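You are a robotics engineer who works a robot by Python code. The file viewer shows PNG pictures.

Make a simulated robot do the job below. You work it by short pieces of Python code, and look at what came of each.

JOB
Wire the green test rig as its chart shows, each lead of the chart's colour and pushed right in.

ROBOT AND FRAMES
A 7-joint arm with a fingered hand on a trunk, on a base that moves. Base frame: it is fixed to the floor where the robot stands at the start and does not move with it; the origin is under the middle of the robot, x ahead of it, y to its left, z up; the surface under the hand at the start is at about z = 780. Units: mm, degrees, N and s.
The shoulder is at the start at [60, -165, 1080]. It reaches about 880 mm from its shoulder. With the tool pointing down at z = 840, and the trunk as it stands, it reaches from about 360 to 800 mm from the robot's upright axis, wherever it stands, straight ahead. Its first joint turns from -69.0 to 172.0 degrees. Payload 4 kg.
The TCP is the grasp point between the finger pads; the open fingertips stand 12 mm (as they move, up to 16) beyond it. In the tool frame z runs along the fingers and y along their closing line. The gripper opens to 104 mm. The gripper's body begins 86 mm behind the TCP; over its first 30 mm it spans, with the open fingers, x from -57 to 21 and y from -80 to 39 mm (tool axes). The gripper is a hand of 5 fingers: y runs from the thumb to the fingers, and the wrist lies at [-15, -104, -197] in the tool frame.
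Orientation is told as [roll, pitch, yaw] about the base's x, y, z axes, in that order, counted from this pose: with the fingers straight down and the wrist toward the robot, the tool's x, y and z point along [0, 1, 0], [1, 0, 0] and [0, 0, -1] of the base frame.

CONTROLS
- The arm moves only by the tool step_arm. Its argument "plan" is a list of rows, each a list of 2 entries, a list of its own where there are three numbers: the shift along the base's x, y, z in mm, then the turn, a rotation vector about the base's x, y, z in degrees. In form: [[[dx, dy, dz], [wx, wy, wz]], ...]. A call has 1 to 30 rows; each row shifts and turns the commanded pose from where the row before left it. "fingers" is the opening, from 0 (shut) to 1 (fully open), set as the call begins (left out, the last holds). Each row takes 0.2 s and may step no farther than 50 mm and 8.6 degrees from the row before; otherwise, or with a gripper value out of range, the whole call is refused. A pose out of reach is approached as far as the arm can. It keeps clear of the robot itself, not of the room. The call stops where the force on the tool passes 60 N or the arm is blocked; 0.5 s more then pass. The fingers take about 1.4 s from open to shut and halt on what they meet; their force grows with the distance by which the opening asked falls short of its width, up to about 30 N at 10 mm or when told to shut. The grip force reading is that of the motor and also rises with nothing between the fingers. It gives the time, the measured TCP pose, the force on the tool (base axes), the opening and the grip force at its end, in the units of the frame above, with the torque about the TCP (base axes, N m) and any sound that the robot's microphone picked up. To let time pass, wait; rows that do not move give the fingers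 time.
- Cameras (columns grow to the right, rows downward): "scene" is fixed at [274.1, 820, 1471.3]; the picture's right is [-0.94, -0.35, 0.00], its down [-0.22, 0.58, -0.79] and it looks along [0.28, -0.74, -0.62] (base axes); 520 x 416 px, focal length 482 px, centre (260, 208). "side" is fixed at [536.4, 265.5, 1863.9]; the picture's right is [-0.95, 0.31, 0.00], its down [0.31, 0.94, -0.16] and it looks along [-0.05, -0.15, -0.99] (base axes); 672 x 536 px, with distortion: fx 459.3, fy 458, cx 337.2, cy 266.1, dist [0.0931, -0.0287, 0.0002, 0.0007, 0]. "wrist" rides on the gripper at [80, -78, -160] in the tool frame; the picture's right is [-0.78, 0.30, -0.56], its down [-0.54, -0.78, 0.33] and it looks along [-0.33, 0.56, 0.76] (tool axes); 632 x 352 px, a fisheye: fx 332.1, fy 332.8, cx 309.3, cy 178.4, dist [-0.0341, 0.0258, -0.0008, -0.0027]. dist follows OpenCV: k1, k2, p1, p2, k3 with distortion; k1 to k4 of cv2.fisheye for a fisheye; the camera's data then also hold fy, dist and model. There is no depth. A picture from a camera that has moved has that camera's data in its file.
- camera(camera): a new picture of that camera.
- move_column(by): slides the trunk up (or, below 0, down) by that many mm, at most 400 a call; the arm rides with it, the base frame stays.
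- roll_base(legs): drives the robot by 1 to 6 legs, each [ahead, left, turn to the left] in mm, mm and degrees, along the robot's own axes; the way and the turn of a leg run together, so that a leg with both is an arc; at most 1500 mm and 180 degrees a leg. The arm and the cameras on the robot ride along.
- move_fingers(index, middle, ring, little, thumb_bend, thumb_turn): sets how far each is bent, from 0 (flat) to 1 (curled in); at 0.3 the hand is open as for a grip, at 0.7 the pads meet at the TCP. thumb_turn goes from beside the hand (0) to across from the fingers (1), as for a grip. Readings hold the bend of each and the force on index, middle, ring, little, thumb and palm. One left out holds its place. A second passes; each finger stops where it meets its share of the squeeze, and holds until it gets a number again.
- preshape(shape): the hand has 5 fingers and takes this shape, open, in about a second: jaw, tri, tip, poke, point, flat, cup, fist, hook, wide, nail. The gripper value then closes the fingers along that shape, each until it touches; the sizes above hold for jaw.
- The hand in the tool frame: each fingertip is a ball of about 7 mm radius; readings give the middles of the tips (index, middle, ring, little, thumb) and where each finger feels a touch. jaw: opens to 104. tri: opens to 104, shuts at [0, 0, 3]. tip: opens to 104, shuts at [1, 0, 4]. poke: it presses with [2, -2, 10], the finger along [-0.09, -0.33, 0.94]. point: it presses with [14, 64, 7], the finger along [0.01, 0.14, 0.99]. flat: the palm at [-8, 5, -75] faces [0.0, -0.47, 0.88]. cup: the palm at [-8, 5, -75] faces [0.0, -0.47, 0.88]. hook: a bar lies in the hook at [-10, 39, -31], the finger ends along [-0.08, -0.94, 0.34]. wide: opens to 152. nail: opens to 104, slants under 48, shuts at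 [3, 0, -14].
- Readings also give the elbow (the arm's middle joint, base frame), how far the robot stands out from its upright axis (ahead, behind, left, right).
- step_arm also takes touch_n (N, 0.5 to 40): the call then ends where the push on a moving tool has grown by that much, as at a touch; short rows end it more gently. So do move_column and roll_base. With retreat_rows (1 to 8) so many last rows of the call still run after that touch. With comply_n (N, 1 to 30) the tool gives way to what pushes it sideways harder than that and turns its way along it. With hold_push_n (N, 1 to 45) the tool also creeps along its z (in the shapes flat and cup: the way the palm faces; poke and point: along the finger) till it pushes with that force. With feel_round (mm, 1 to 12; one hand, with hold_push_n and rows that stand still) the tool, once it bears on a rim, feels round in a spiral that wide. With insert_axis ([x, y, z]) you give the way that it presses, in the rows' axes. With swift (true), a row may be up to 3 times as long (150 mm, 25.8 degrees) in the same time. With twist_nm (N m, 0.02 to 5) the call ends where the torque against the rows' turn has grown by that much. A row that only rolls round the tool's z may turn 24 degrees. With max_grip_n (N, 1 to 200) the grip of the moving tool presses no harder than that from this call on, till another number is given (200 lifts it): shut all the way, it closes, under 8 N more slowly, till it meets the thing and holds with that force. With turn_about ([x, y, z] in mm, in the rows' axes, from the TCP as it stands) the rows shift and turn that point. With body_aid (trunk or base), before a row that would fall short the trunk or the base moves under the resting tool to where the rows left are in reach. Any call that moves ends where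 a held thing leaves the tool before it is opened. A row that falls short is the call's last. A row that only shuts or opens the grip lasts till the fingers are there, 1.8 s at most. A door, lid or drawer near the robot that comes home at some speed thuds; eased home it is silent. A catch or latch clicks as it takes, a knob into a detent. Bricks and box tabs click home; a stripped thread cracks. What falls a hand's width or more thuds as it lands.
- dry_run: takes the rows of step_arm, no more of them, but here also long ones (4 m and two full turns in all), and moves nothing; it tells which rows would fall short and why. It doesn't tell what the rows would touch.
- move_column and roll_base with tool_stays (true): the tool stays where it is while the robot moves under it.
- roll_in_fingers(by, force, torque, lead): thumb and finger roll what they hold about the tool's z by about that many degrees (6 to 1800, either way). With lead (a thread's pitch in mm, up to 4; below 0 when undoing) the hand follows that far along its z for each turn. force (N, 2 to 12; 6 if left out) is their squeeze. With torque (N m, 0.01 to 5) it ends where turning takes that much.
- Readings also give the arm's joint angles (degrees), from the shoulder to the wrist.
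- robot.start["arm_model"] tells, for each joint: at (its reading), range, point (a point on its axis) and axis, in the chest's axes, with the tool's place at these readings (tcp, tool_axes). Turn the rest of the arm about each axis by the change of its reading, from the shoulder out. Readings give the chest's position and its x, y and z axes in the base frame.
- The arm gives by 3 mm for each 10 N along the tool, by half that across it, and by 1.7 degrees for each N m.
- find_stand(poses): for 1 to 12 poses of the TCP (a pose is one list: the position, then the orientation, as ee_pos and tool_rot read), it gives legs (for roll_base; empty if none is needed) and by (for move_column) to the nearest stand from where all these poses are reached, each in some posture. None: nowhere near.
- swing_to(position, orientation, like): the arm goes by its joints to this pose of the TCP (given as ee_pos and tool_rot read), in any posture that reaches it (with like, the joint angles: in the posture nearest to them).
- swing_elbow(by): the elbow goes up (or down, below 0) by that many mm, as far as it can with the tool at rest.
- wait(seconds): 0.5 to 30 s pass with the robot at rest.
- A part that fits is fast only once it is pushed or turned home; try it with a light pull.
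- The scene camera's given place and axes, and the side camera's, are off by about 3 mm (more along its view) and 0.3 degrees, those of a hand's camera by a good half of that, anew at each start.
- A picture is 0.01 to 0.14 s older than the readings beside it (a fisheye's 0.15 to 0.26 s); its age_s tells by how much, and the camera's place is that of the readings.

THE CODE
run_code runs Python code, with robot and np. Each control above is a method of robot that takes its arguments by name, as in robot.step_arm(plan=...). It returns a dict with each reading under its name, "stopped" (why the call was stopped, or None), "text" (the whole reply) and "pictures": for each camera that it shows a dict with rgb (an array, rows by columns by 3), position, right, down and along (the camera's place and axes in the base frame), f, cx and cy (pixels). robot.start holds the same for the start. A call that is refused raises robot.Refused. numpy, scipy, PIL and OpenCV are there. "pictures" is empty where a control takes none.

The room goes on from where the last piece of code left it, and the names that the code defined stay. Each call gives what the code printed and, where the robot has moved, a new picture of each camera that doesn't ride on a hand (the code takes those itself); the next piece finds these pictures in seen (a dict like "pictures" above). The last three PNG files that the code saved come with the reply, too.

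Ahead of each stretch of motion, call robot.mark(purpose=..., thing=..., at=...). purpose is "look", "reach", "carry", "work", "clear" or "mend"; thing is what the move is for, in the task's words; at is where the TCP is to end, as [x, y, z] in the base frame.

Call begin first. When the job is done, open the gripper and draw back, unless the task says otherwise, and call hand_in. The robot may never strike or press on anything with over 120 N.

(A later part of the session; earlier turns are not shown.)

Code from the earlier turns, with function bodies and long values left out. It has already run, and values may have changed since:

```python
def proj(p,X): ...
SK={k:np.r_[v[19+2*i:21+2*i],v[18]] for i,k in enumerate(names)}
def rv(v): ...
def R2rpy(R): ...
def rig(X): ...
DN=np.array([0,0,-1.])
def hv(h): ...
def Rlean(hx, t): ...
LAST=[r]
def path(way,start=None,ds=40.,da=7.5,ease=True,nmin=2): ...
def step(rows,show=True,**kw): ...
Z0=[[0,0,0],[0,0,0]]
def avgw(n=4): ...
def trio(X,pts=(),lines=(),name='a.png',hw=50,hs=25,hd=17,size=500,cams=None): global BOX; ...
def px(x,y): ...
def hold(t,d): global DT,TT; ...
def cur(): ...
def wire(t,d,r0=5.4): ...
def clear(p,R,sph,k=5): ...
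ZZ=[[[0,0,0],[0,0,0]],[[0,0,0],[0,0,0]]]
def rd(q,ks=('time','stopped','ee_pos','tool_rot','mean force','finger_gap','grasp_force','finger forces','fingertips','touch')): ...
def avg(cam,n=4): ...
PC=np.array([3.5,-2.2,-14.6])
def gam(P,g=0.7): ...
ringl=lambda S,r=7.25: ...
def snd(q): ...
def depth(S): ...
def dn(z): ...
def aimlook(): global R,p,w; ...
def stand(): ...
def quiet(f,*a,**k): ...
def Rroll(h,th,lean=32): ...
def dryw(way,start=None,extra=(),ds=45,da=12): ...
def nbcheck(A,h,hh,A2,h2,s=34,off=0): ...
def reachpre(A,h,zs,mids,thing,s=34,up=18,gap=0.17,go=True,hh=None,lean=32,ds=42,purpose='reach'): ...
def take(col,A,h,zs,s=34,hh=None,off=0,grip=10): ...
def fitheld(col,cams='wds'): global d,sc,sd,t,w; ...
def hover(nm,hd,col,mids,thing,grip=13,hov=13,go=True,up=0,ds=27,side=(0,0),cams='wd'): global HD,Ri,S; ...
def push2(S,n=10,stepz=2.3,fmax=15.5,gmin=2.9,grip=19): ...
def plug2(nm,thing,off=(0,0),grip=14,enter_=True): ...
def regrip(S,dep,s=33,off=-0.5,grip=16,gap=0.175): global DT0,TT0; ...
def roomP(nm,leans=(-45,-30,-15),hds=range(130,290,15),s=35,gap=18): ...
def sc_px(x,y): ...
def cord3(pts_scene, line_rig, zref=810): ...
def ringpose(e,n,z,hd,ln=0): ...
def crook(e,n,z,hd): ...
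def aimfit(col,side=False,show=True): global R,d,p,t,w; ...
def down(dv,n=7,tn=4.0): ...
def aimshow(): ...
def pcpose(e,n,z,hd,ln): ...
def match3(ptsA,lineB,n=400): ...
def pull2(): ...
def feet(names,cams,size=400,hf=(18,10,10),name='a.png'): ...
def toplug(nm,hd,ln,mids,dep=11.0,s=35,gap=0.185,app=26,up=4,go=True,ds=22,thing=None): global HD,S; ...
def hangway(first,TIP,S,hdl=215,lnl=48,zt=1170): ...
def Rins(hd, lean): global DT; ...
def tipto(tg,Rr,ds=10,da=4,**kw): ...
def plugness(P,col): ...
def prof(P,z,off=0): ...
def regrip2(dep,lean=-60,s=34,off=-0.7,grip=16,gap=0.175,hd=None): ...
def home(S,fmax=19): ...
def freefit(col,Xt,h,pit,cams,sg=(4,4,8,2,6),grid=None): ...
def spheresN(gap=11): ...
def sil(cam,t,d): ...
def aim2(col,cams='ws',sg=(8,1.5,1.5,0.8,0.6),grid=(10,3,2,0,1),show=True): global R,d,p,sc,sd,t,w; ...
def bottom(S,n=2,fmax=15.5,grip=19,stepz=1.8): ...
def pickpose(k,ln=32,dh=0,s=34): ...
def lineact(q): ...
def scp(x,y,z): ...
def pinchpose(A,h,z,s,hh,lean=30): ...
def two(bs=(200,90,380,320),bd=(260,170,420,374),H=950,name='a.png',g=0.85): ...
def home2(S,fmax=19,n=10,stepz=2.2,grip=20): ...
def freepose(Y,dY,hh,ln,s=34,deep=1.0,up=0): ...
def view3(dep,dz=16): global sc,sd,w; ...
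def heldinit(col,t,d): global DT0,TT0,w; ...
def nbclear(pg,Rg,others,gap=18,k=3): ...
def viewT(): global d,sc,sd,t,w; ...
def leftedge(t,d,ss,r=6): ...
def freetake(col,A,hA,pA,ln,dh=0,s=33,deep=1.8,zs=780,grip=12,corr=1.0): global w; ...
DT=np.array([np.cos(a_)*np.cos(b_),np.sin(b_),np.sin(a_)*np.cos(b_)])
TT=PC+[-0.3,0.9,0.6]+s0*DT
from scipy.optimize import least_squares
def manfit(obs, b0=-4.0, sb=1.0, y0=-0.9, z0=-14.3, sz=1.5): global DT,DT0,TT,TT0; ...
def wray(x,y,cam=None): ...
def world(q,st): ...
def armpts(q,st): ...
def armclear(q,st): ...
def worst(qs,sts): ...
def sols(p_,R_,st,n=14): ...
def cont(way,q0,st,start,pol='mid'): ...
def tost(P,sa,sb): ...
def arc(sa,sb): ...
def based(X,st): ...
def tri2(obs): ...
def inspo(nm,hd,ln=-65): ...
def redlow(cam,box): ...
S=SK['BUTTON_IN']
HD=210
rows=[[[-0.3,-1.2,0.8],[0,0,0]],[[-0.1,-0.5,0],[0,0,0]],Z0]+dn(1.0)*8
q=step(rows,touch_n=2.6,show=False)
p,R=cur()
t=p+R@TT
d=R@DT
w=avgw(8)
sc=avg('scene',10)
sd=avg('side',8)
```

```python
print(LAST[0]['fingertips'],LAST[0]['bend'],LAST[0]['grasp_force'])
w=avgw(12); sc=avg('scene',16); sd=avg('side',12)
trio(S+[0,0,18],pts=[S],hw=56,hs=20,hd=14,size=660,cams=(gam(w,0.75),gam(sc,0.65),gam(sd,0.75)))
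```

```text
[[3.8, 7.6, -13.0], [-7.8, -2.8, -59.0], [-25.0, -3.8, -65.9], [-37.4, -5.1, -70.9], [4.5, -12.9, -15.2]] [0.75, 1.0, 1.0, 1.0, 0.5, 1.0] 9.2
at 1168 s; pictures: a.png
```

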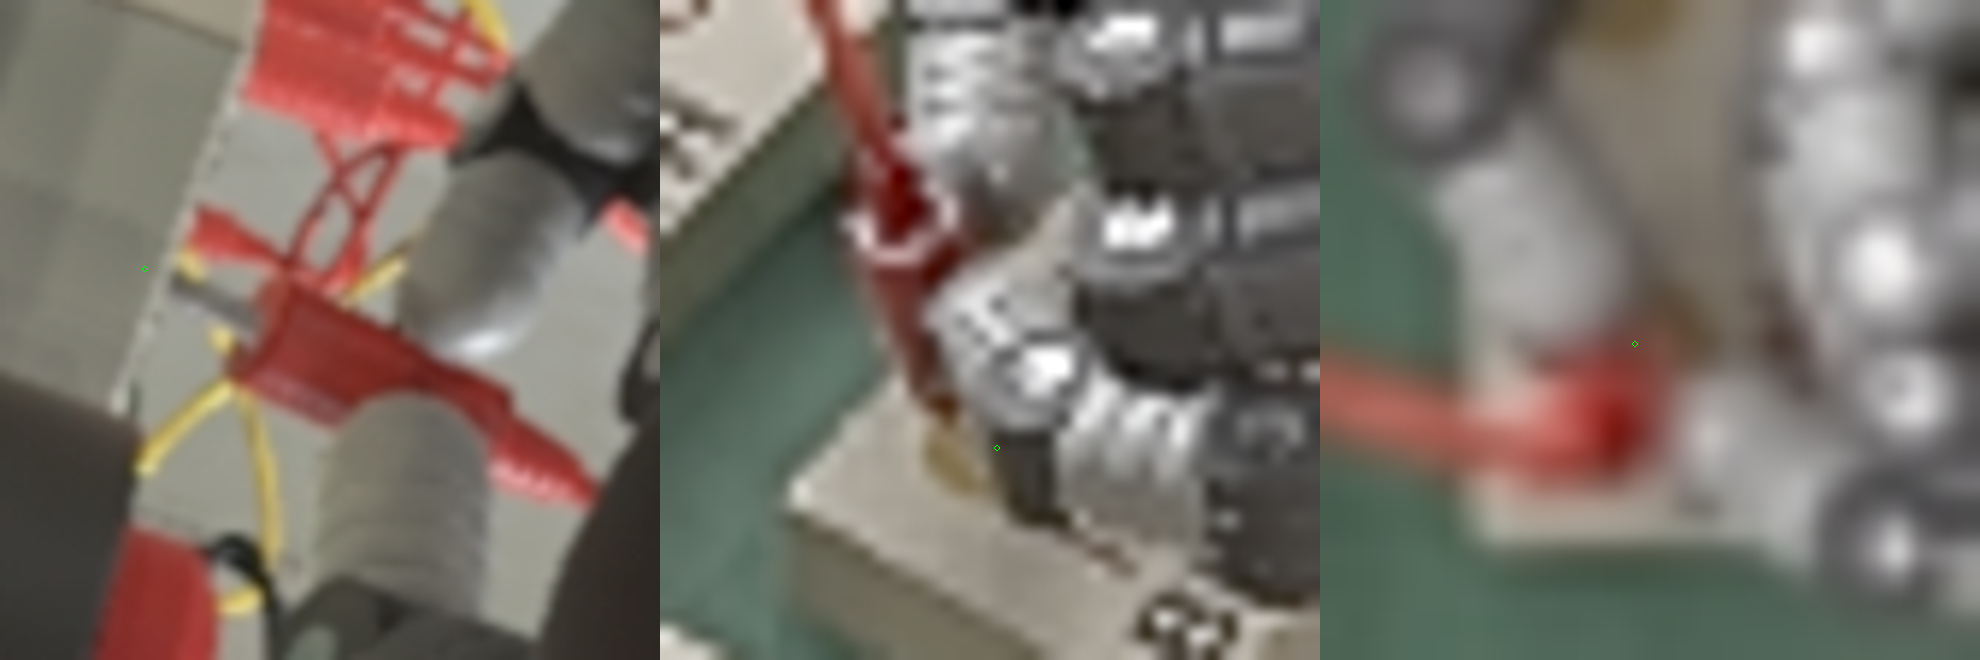

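```python
def axfit(obs,x0=(0,0,0,0,0),sg=(30,30,30,60,60)):
    ob=[(o[0],)+px(o[1],o[2])+(o[3] if len(o)>3 else 0.5,) for o in obs]
    def mk(x):
        d_=np.array([-np.tan(np.radians(x[3])),-np.tan(np.radians(x[4])),-1]); return S+x[:3],d_/np.linalg.norm(d_)
    def res(x):
        t_,d_=mk(x); r=[]
        for s_,cam,uv,sg_ in ob: r+=list((proj(cam,t_-s_*d_)[0]-uv)/sg_)
        return np.r_[r,(x-np.array(x0))/np.array(sg)]
    o=least_squares(res,np.array(x0,float)); C=np.linalg.inv(o.jac.T@o.jac); t_,d_=mk(o.x)
    print('tip-S',o.x[:3],'lean of the tail to x,y',o.x[3:],'sd',np.sqrt(np.diag(C)),'res',o.fun[:-5].round(1)); return t_,d_
t,d=axfit([(13.6,256,330),(40.3,487,446),(53,597,503,1),(40.3,903,220,0.3),(14,975,385,0.6),(40.3,1612,420,0.4)])
p,R=cur(); print('in tool',R.T@(t-33*d-p),R.T@d,'tail toward far %.1f thumb %.1f'%(np.degrees(d@hv(HD)),np.degrees(-d@hv(HD+90))))
trio(S+[0,0,18],pts=[S],lines=wire(t,d,6),hw=56,hs=20,hd=14,size=660,cams=(gam(w,0.75),gam(sc,0.65),gam(sd,0.75)))
```

```text
tip-S [-0.24 -0.28 -1.63] lean of the tail to x,y [14.04  6.26] sd [0.71 0.94 0.26 1.07 1.37] res [-0.3 -0.7  0.5 -0.5 -1.1 -1.5 -0.  -2.2 -0.9 -1.3 -1.9  0.1]
in tool [ 0.58 -3.45 -7.4 ] [ 1.   -0.06  0.03] tail toward far 15.0 thumb 1.7
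at 1168 s; pictures: a.png
```

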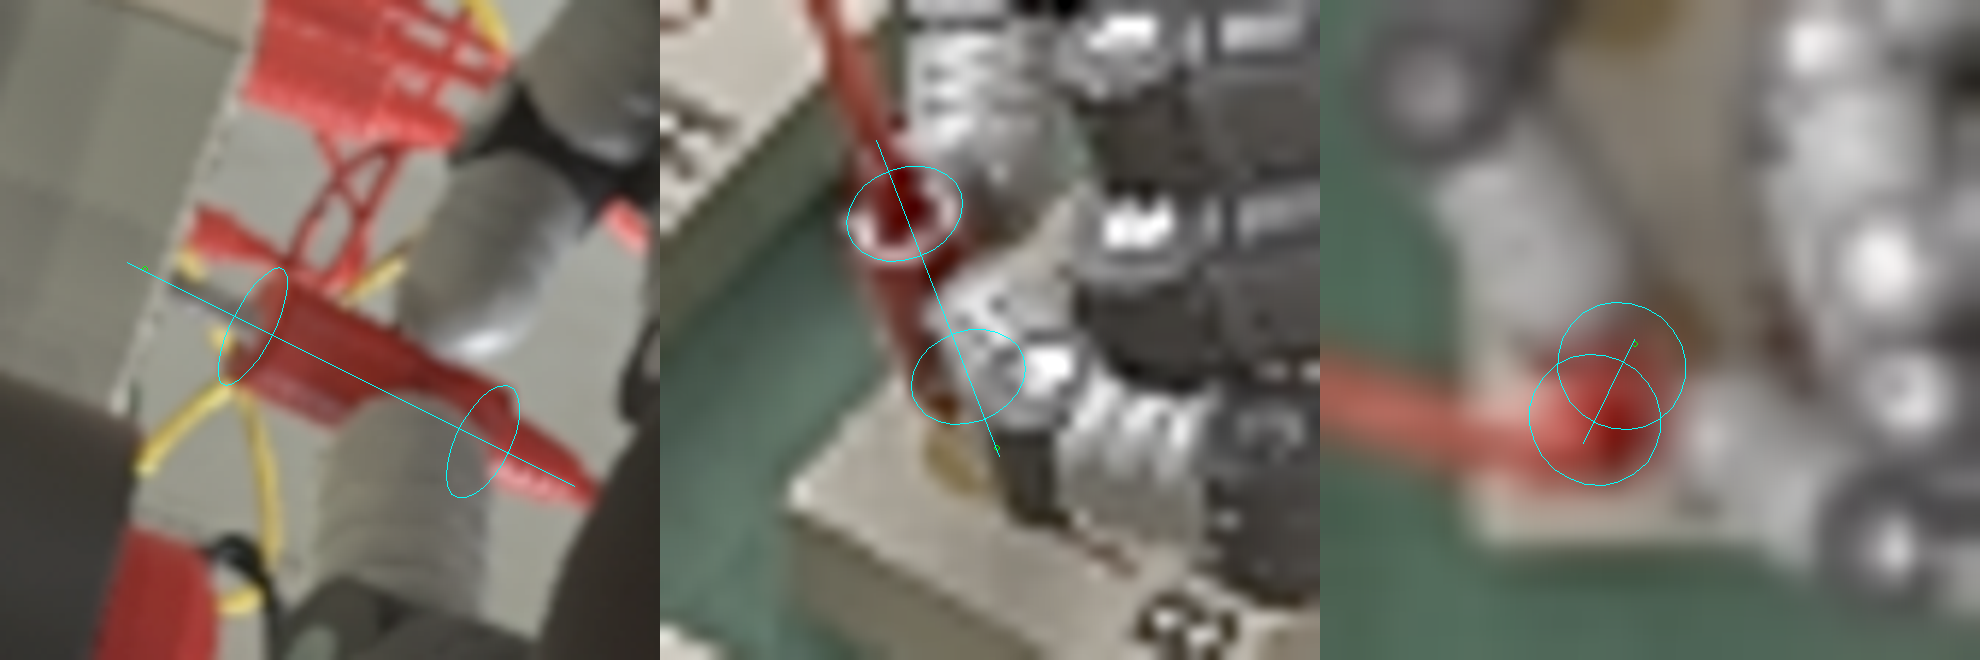

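```python
hold(t,d); v=8.3*hv(HD)-0.8*hv(HD+90)
rows=[[[v[0]/6,v[1]/6,-0.28],[0,0,0]]]*6
q=step(rows+ZZ,show=False); rd(q,('stopped','mean force','wrist_torque','finger_gap','finger forces','touch','fingertips'))
p,R=cur(); w=avgw(10); sc=avg('scene',12); sd=avg('side',10)
trio(S+[0,0,18],pts=[S],lines=wire(S-[0,0,3.5],DN,6),hw=56,hs=20,hd=14,size=660,cams=(gam(w,0.75),gam(sc,0.65),gam(sd,0.75)))
```

```text
stopped None; mean force [0.68, -0.82, -0.07]; wrist_torque [-0.03, 0.02, 0.0]; finger_gap 4.3; finger forces [4.2, 0.0, 0.0, 0.1, 5.0, 0.0]; touch [[0.0, 4.3, -7.8], None, None, None, [2.6, -7.9, -6.9]]; fingertips [[3.0, 8.5, -12.5], [-8.2, -4.3, -57.1], [-24.9, -4.8, -64.3], [-37.0, -5.6, -68.9], [2.9, -13.0, -14.8]]
at 1170 s; pictures: scene, side, a.png
```

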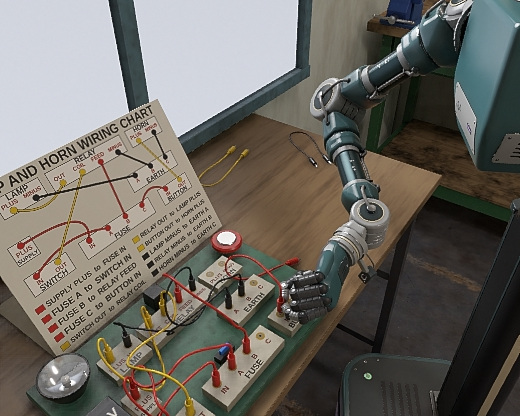

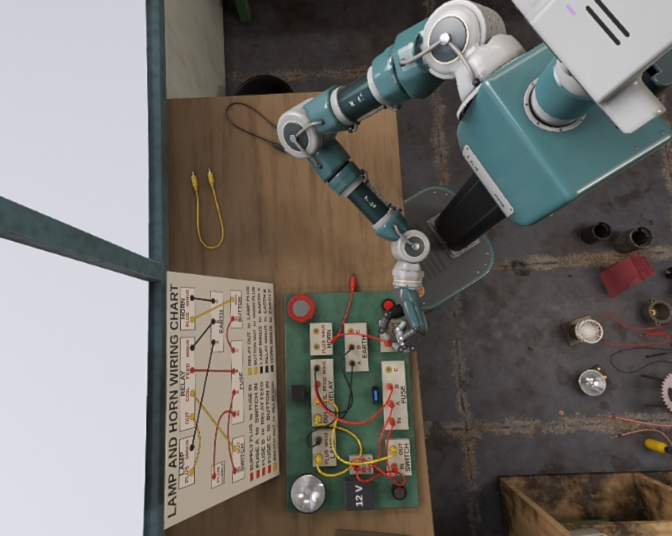

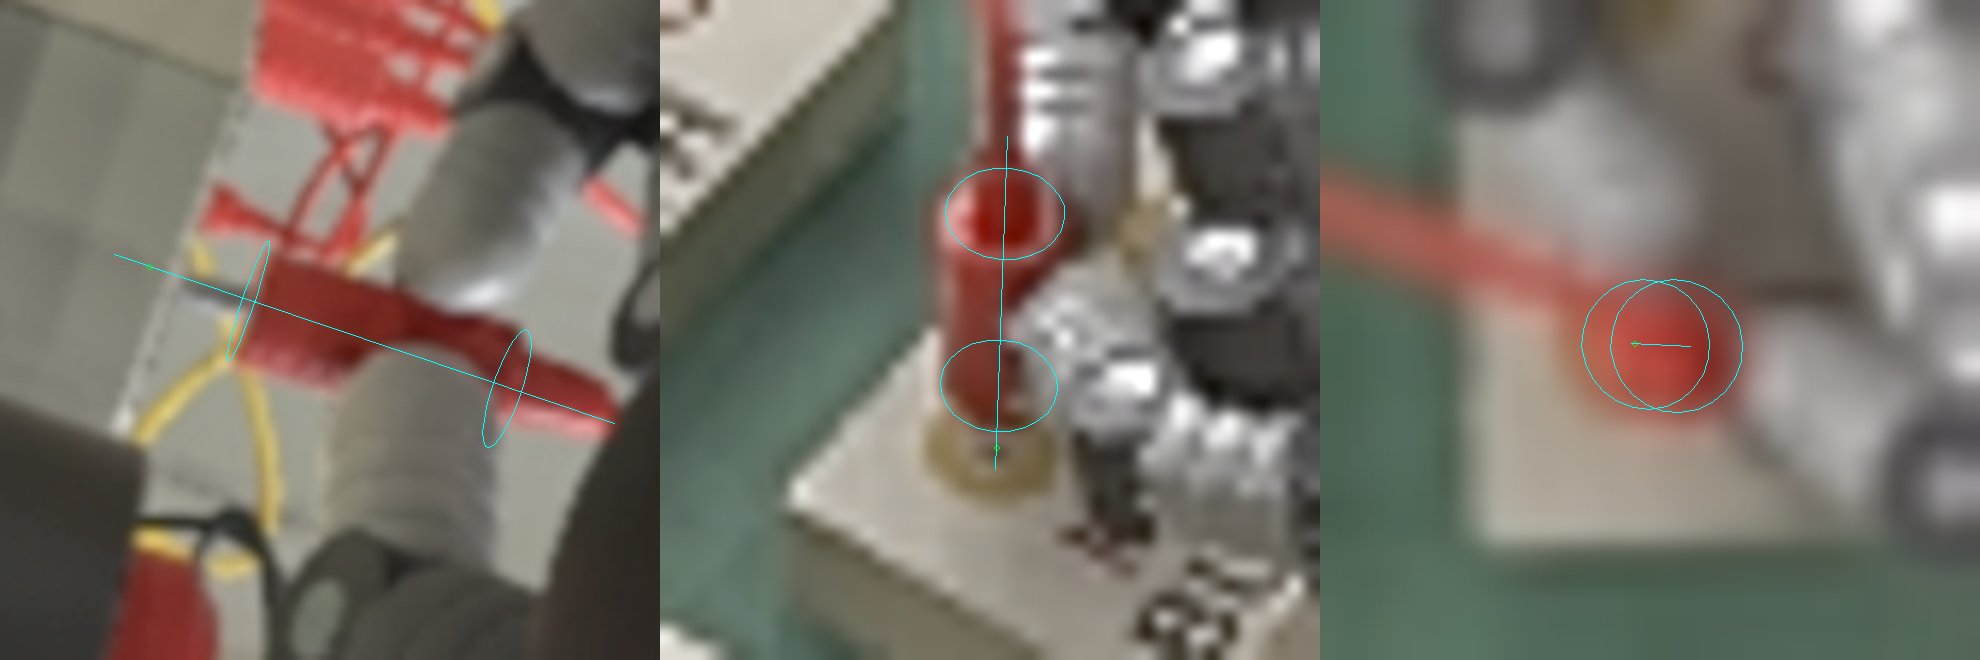

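```python
hold(S-[0,0,3.0],DN); p,R=cur(); print(spheresN(5)['cam'],rig(p+R@np.array([80,-78,-160])),clear(p-[0,0,6],R,spheresN(5),3))
far=-hv(HD); ax=np.cross([0,0,1],hv(HD))
print('lean change',R2rpy(rv(-ax*3)@R),R2rpy(R), (rv(-ax*3)@R@np.array([80,-78,-160]))[2]-(R@np.array([80,-78,-160]))[2])
```

```text
([85, -87, -170], 24) [-137.46 -226.64  809.54] [(-2.7, 'cam', 'table'), (11.9, 'tIP', 'BUTTON'), (13.5, 'ttip', 'BUTTON')]
lean change [-70.04  -5.12 118.44] [-73.05  -5.19 118.71] 9.36675359309475
at 1170 s; pictures: none, as the robot has not moved
```

```python
for i in range(5):
    p,R=cur(); dr=-ax*(1.0 if i<3 else 0); G=R@np.array([1.5,-2.5,-7.4]); sh=G-rv(dr)@G+0.35*far+[0,0,-1.4]
    q=step([[sh.tolist(),dr.tolist()]]+ZZ,show=False); f=q['mean force']; print(i,f,q['finger_gap'],q['finger forces'],q.get('touch'),'depth %.1f'%depth(S),snd(q))
    if q['stopped'] or q['finger_gap']<3.3 or f[2]>5.5 or depth(S)>7.6: break
p,R=cur(); w=avgw(10); sc=avg('scene',12); sd=avg('side',10); dep=depth(S)
trio(S+[0,0,18],pts=[S],lines=wire(S-[0,0,dep],DN,6),hw=56,hs=20,hd=14,size=660,cams=(gam(w,0.75),gam(sc,0.65),gam(sd,0.75)))
```

```text
0 [0.26, -0.98, 1.99] 4.4 [6.9, 0.1, 0.0, 0.0, 8.0, 0.0] [[0.4, 4.4, -8.5], None, None, None, [4.1, -7.5, -7.7]] depth 3.9 []
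1 [0.46, -0.33, 3.73] 4.0 [8.8, 0.0, 0.1, 0.1, 9.7, 0.0] [[0.9, 4.1, -7.3], None, None, None, [1.9, -7.5, -7.2]] depth 4.9 []
2 [-0.12, -0.34, 3.66] 3.9 [9.0, 0.0, 0.0, 0.0, 9.1, 0.1] [[0.8, 4.0, -5.9], None, None, None, [-0.1, -7.0, -7.0]] depth 5.5 []
3 [0.42, -0.19, 3.79] 3.7 [9.3, 0.1, 0.0, 0.0, 9.9, 0.0] [[1.5, 3.9, -7.3], None, None, None, [-0.2, -6.9, -6.8]] depth 5.5 []
4 [-0.53, -0.52, 0.5] 0.0 [0.0, 0.1, 0.1, 0.0, 0.0, 0.1] None depth 9.1 []
at 1175 s; pictures: scene, side, a.png
```

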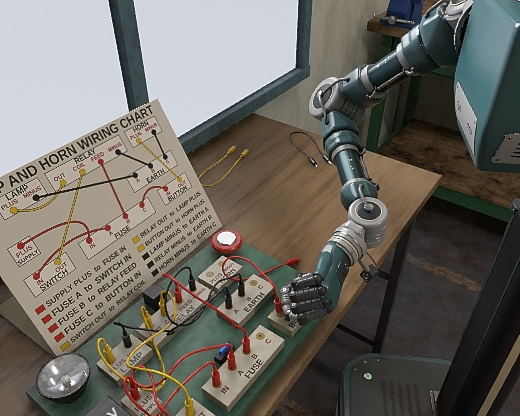

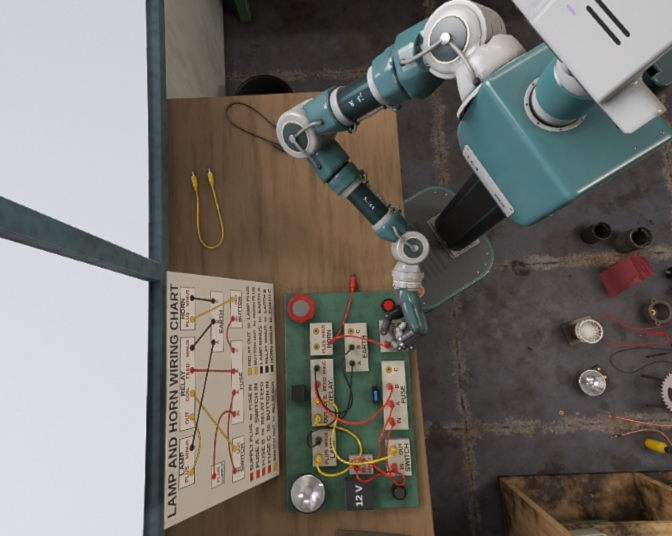

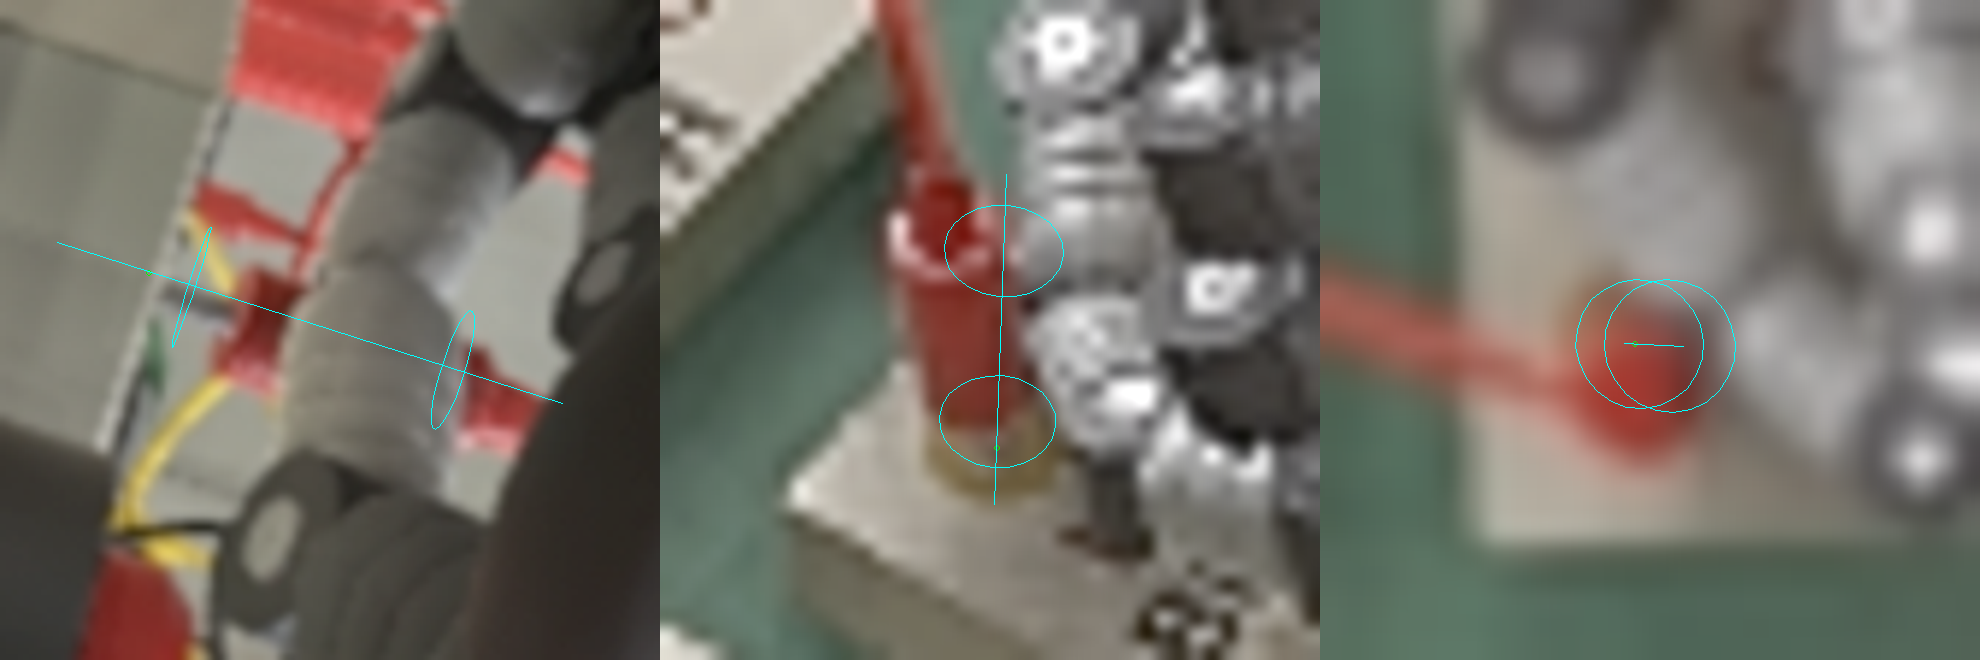

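```python
t,d=axfit([(13.6,238,325),(40.3,940,235,0.3),(13.6,977,385,0.4),(40.3,1638,400,0.4),(44,500,405,2)],x0=(0,0,-4,0,0),sg=(0.5,0.5,30,60,60))
print('tail toward far %.1f thumb %.1f'%(np.degrees(d@hv(HD)),np.degrees(-d@hv(HD+90))),'point at s=33',t-33*d-S)
trio(S+[0,0,18],pts=[S],lines=wire(t,d,6),hw=56,hs=20,hd=14,size=660,cams=(gam(w,0.75),gam(sc,0.65),gam(sd,0.75)))
p,R=cur(); print('PC now',p+R@PC-S,R2rpy(R))
```

```text
tip-S [ 0.79 -0.94 -3.96] lean of the tail to x,y [7.01 6.93] sd [0.39 0.41 0.27 0.89 0.95] res [-0.1 -2.3 -0.2 -1.3 -0.4  0.2 -0.7  0.7  1.4  0.5]
tail toward far 9.4 thumb -2.5 point at s=33 [ 4.79  3.01 28.56]
PC now [-7.26 -2.37 21.76] [-70.04  -5.04 118.51]
at 1175 s; pictures: a.png
```

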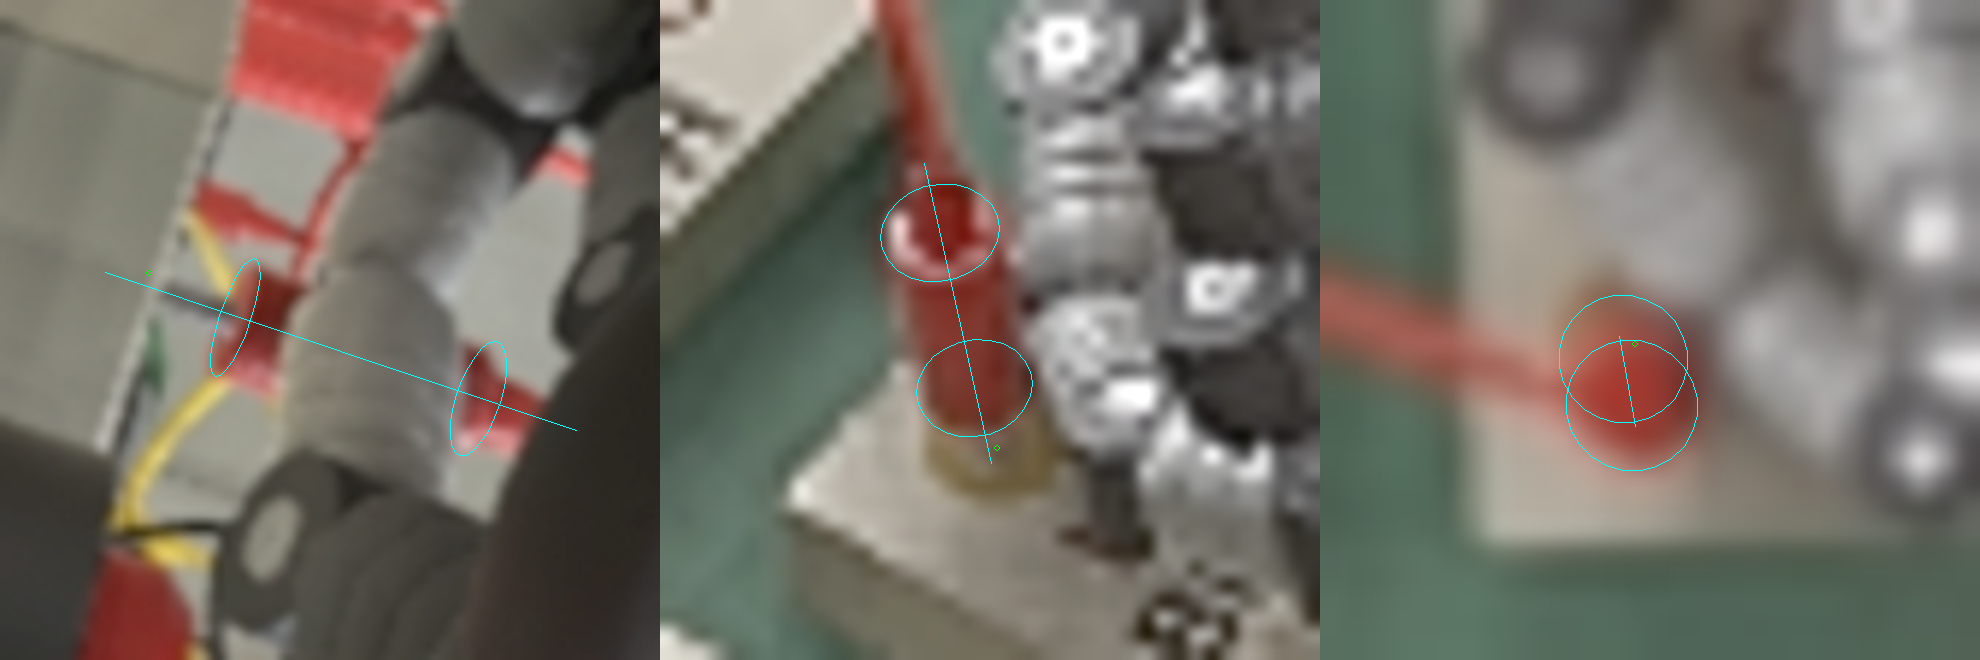

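```python
Rr=Rlean(HD,-56); G=t-34*d-0.7*hv(HD); pg=G-Rr@PC
robot.mark(purpose='mend',thing='red plug in BUTTON IN',at=pg.tolist())
q=step([[(1.0*hv(HD)).tolist(),[0,0,0]],Z0],fingers=0.185,show=False); rd(q,('finger_gap','finger forces'))
p,R=cur(); rows=path([(pg,Rr)],start=(p,R),ds=3,da=3,ease=False)[0]
q=step(rows+ZZ,show=False); rd(q,('mean force','finger_gap','finger forces','touch'))
p,R=cur(); F=[p+R@np.array(f) for f in q['fingertips']]; w=avgw(6); sc=avg('scene',8); sd=avg('side',6); print('PC-G',p+R@PC-G)
trio(S+[0,0,18],pts=[S,F[0],F[4]],lines=wire(t,d,6),hw=56,hs=20,hd=14,size=660,cams=(gam(w,0.75),gam(sc,0.65),gam(sd,0.75)))
```

```text
finger_gap 19.5; finger forces [0.1, 0.1, 0.0, 0.0, 0.0, 0.0]
mean force [-0.37, 0.18, 0.13]; finger_gap 19.4; finger forces [0.0, 0.5, 0.0, 0.0, 0.1, 0.0]; touch [None, [-9.1, -0.6, -26.7], None, None, None]
PC-G [ 0.56 -0.65  0.07]
at 1178 s; pictures: scene, side, a.png
```

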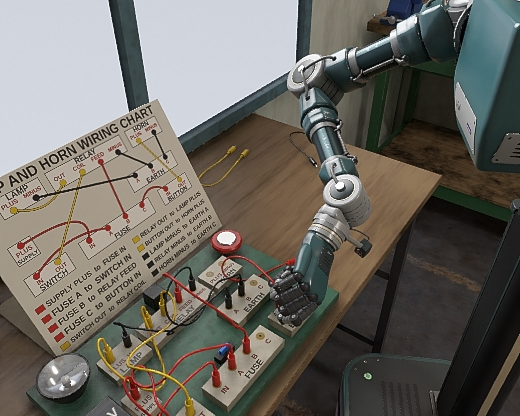

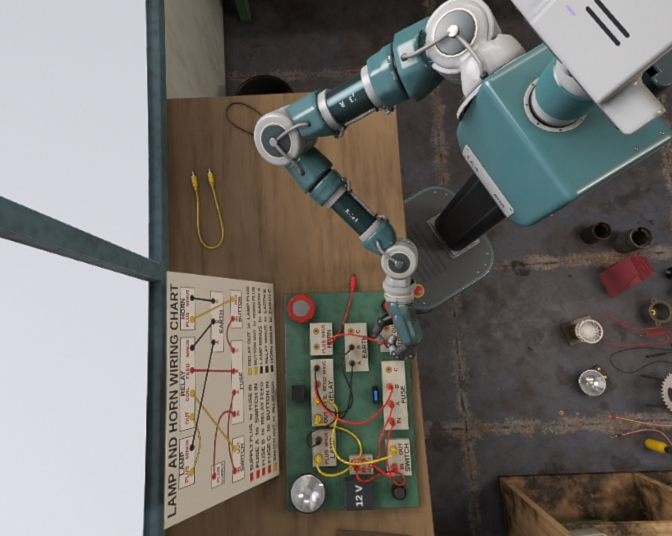

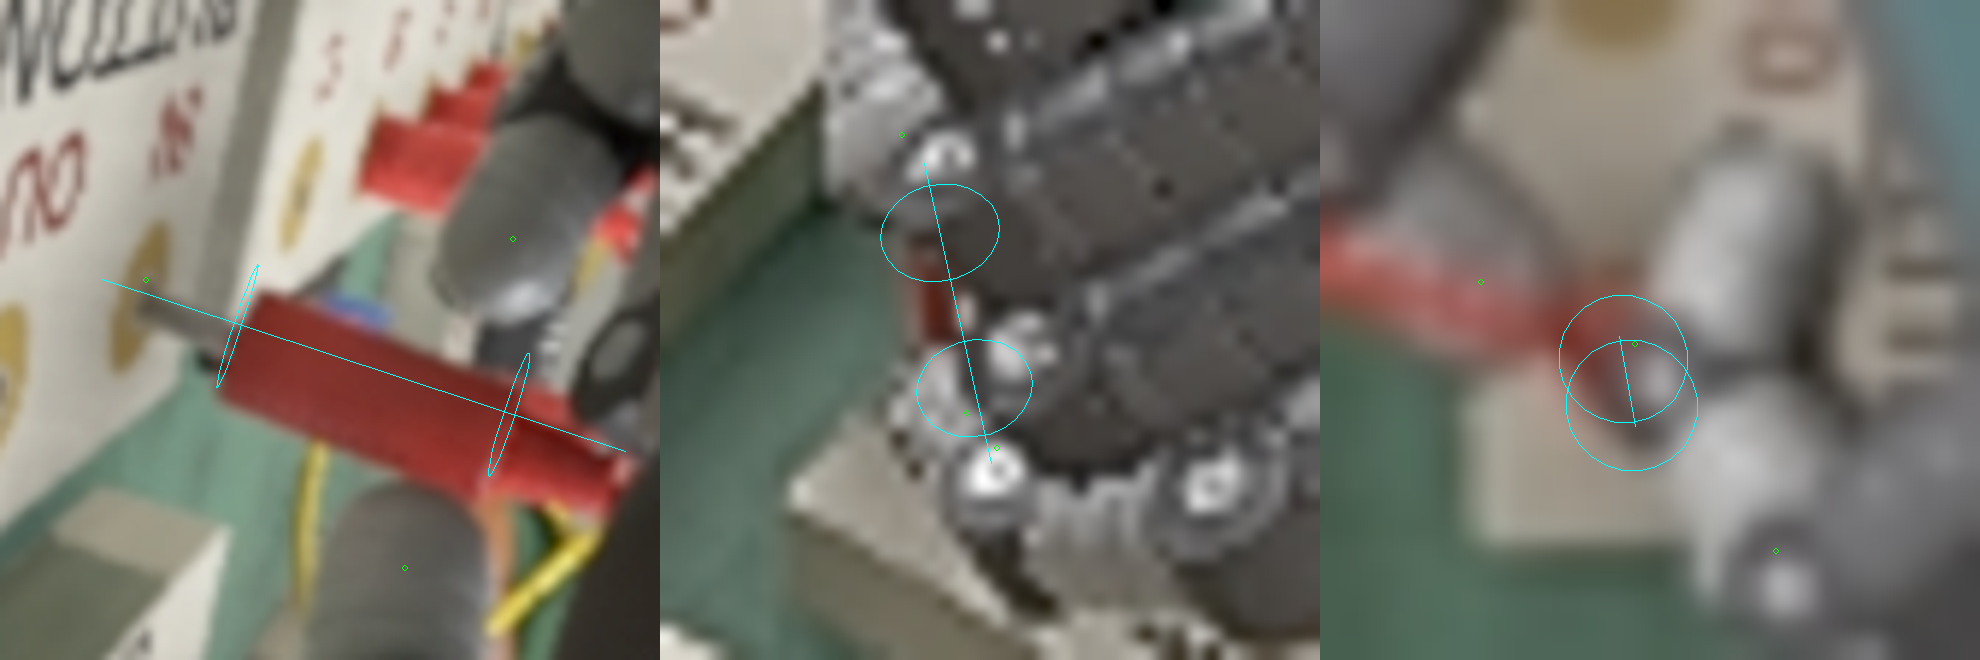

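```python
q=step([[(0.8*hv(HD+90)).tolist(),[0,0,0]],Z0,Z0],fingers=0.0,max_grip_n=16,show=False); rd(q,('mean force','finger_gap','grasp_force','finger forces','touch','fingertips'))
p,R=cur(); w=avgw(6); sc=avg('scene',8); sd=avg('side',6)
trio(S+[0,0,18],pts=[S],lines=wire(t,d,6),hw=56,hs=20,hd=14,size=660,cams=(gam(w,0.75),gam(sc,0.65),gam(sd,0.75)))
```

```text
mean force [1.02, 0.05, 1.01]; finger_gap 0.0; grasp_force 12.5; finger forces [5.3, 0.3, 0.0, 0.0, 6.4, 0.0]; touch [[7.2, -1.4, -18.0], [-4.7, 1.3, -33.3], None, None, [4.8, -7.8, -18.9]]; fingertips [[4.5, 1.6, -14.8], [-8.6, -2.2, -57.2], [-24.8, -7.0, -63.2], [-35.9, -6.6, -67.5], [1.8, -10.5, -16.0]]
at 1180 s; pictures: scene, side, a.png
```

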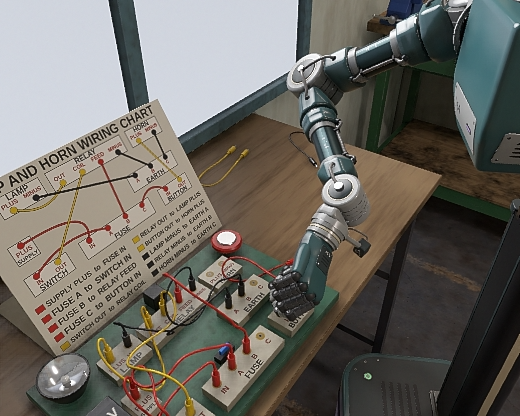

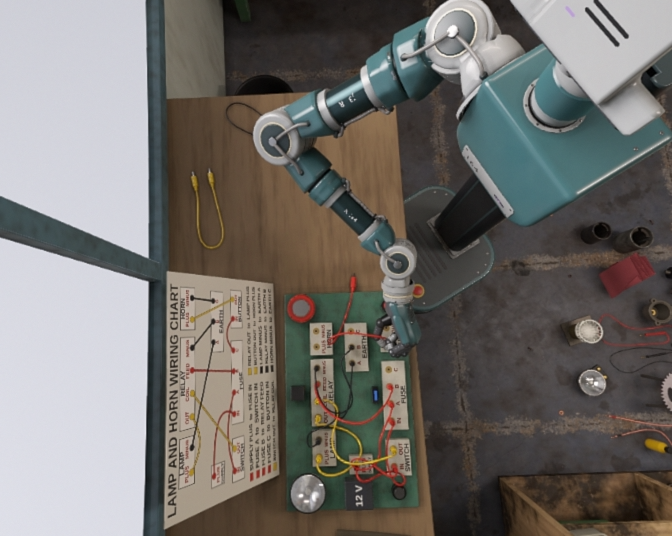

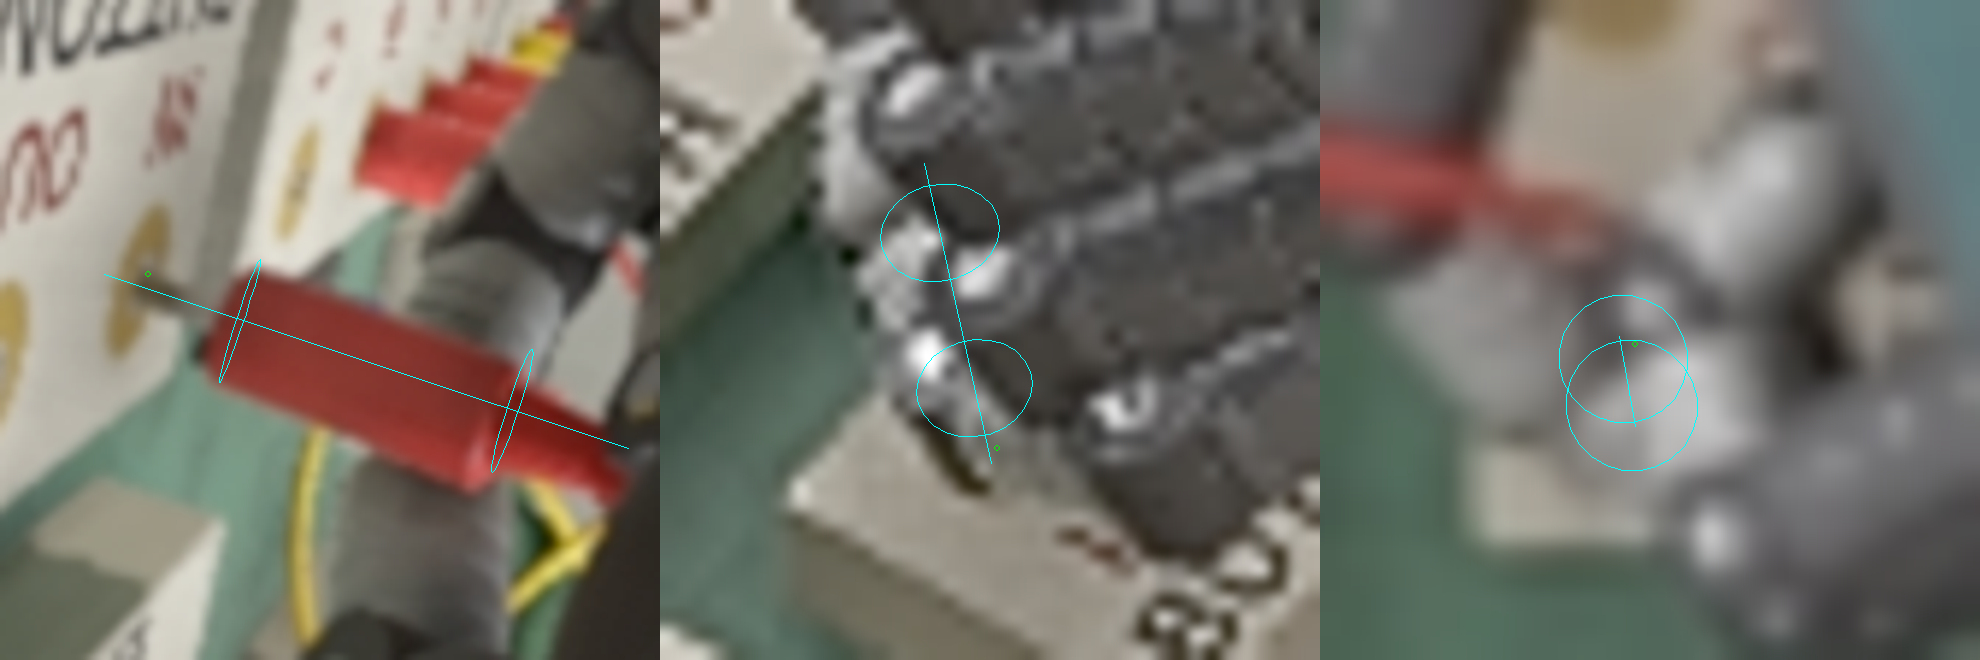

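```python
q=step([Z0,Z0],fingers=0.185,show=False); rd(q,('finger_gap','finger forces','touch'))
Rr=Rlean(HD,-67); pg=S+[0,0,29.5]+0.5*hv(HD+90)-Rr@PC
p,R=cur(); rows=path([(pg,Rr)],start=(p,R),ds=3,da=3,ease=False)[0]
q=step(rows+ZZ,show=False); rd(q,('mean force','finger_gap','finger forces','touch'))
p,R=cur(); F=[p+R@np.array(f) for f in q['fingertips']]; w=avgw(8); sc=avg('scene',10); sd=avg('side',8); print('PC-S',p+R@PC-S)
trio(S+[0,0,18],pts=[S,F[0],F[4]],lines=wire(S-[0,0,4.5],DN,6),hw=56,hs=20,hd=14,size=660,cams=(gam(w,0.75),gam(sc,0.65),gam(sd,0.75)))
```

```text
finger_gap 20.8; finger forces [0.0, 0.1, 0.0, 0.0, 0.0, 0.1]; touch None
mean force [0.01, 0.22, -0.1]; finger_gap 20.5; finger forces [0.0, 0.0, 0.0, 0.0, 0.0, 0.0]; touch None
PC-S [ 0.26 -1.15 29.17]
at 1183 s; pictures: scene, side, a.png
```

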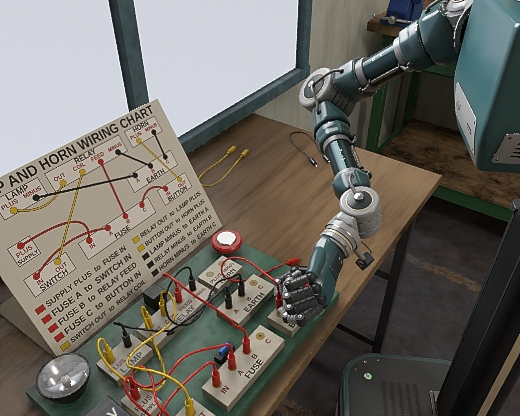

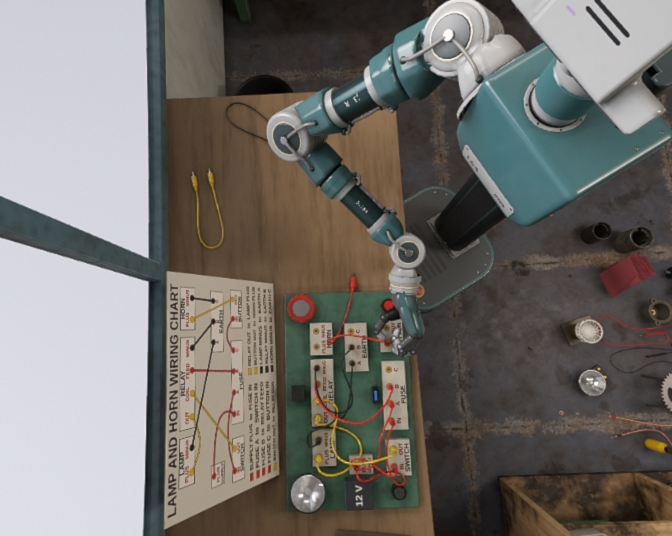

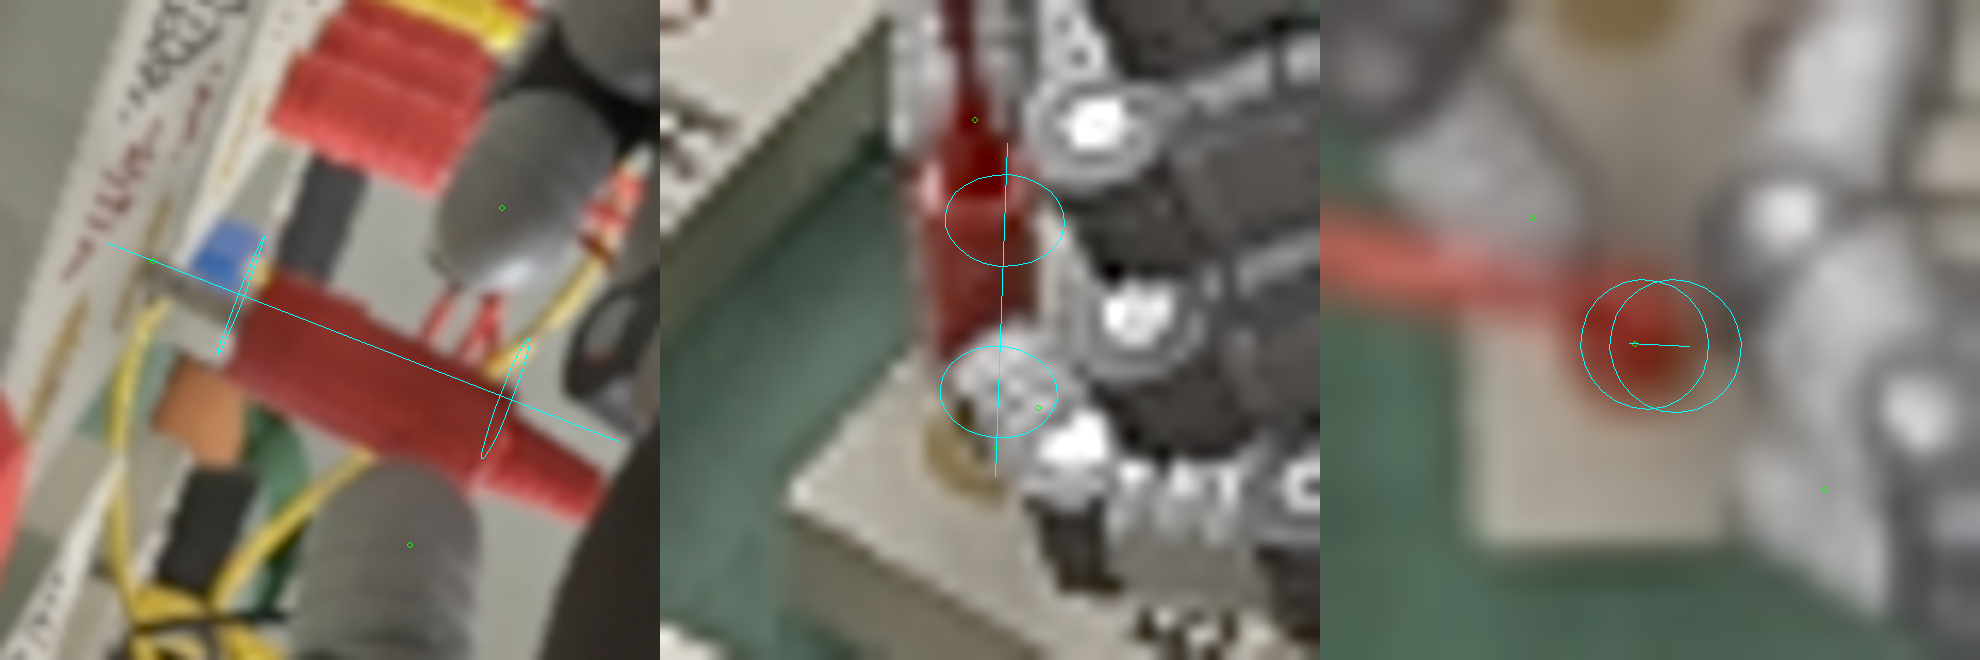

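```python
t,d=axfit([(13.6,243,330),(40.3,492,440),(40.3,975,190,0.3),(40.3,1638,340,0.3),(4.3,143,280,0.7)],x0=(1,-0.5,-4,0,0),sg=(0.8,0.8,30,60,60))
X=t-34*d; print('tail toward far %.1f thumb %.1f'%(np.degrees(d@hv(HD)),np.degrees(-d@hv(HD+90))),'point at s=34',X-S,'in tool',R.T@(X-p),PC)
trio(S+[0,0,18],pts=[S,F[0],F[4]],lines=wire(t,d,6),hw=56,hs=20,hd=14,size=660,cams=(gam(w,0.75),gam(sc,0.65),gam(sd,0.75)))
```

```text
tip-S [ 1.61 -0.93 -4.21] lean of the tail to x,y [ 3.09 -1.08] sd [0.52 0.67 0.17 0.87 1.11] res [-2.2 -1.8  2.1  0.9 -0.   0.4 -1.   0.2  0.7  0.6]
tail toward far 2.1 thumb 2.5 point at s=34 [ 3.45 -1.57 29.74] in tool [  1.99  -4.16 -12.47] [  3.5  -2.2 -14.6]
at 1183 s; pictures: a.png
```

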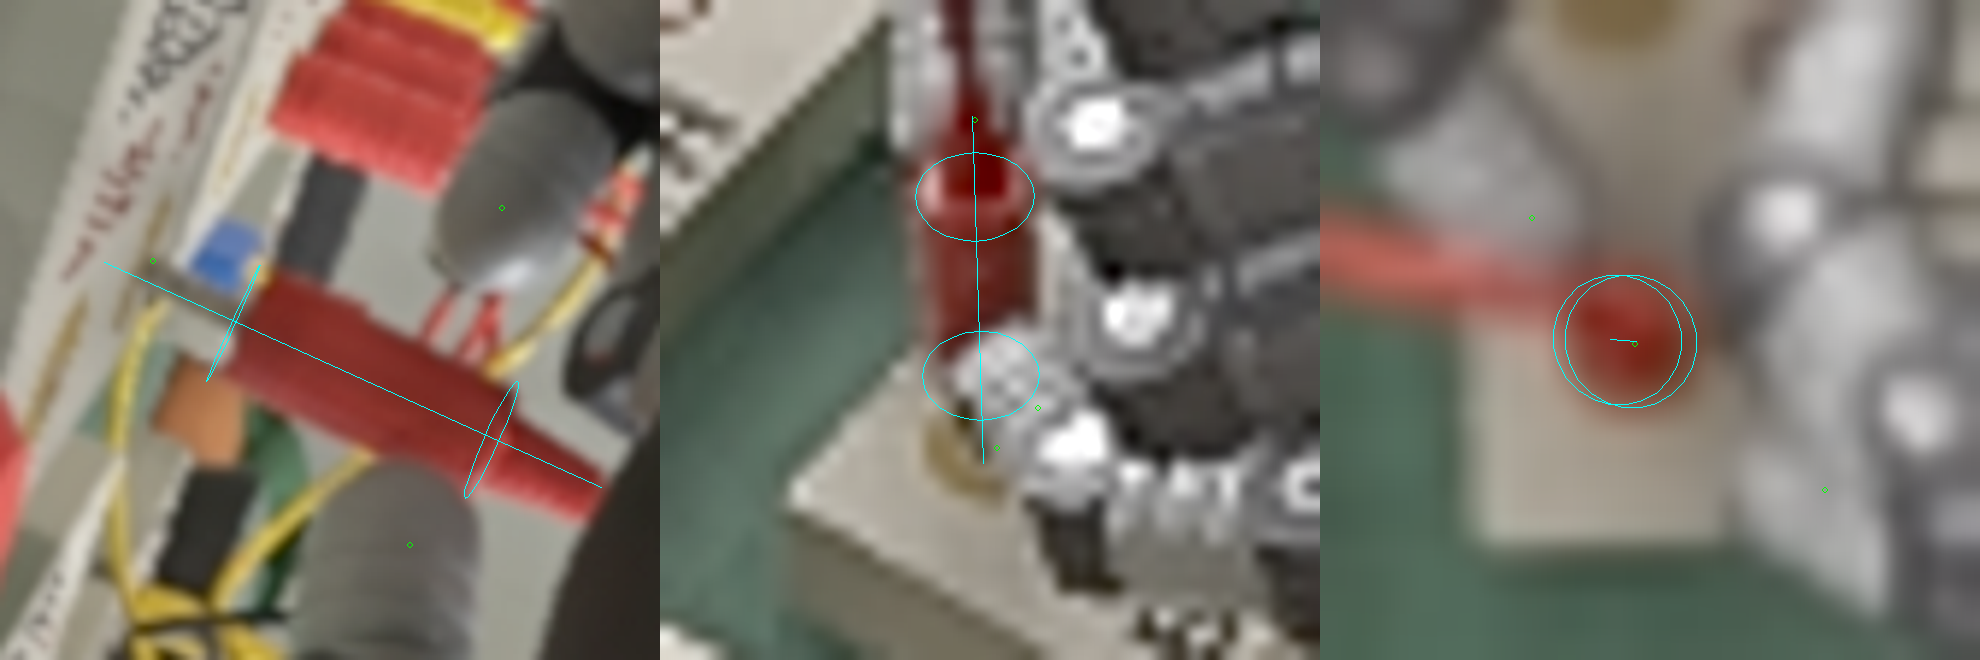

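```python
v=-1.9*hv(HD)+0.8*hv(HD+90)
q=step([[(v/2).tolist(),[0,0,0]]]*2+[Z0],show=False)
q=step([Z0]*3,fingers=0.0,max_grip_n=16,show=False); rd(q,('mean force','finger_gap','grasp_force','finger forces','touch','fingertips'))
p,R=cur(); w=avgw(6); sc=avg('scene',8); sd=avg('side',6); S=SK['BUTTON_IN']+[1.2,-0.7,0]; hold(S-[0,0,4.2],DN); print('PC-S',p+R@PC-S)
trio(S+[0,0,18],pts=[S],lines=wire(S-[0,0,4.2],DN,6),hw=56,hs=20,hd=14,size=660,cams=(gam(w,0.75),gam(sc,0.65),gam(sd,0.75)))
```

```text
mean force [0.14, 0.24, 0.18]; finger_gap 5.2; grasp_force 16.5; finger forces [14.0, 0.0, 0.1, 0.1, 12.9, 0.1]; touch [[2.1, 3.5, -10.8], None, None, None, [2.3, -7.2, -12.7]]; fingertips [[3.4, 8.7, -13.2], [-9.5, -3.8, -53.1], [-25.2, -7.4, -60.6], [-35.7, -7.6, -65.6], [2.4, -11.5, -16.0]]
PC-S [ 0.55  0.03 29.12]
at 1185 s; pictures: scene, side, a.png
```

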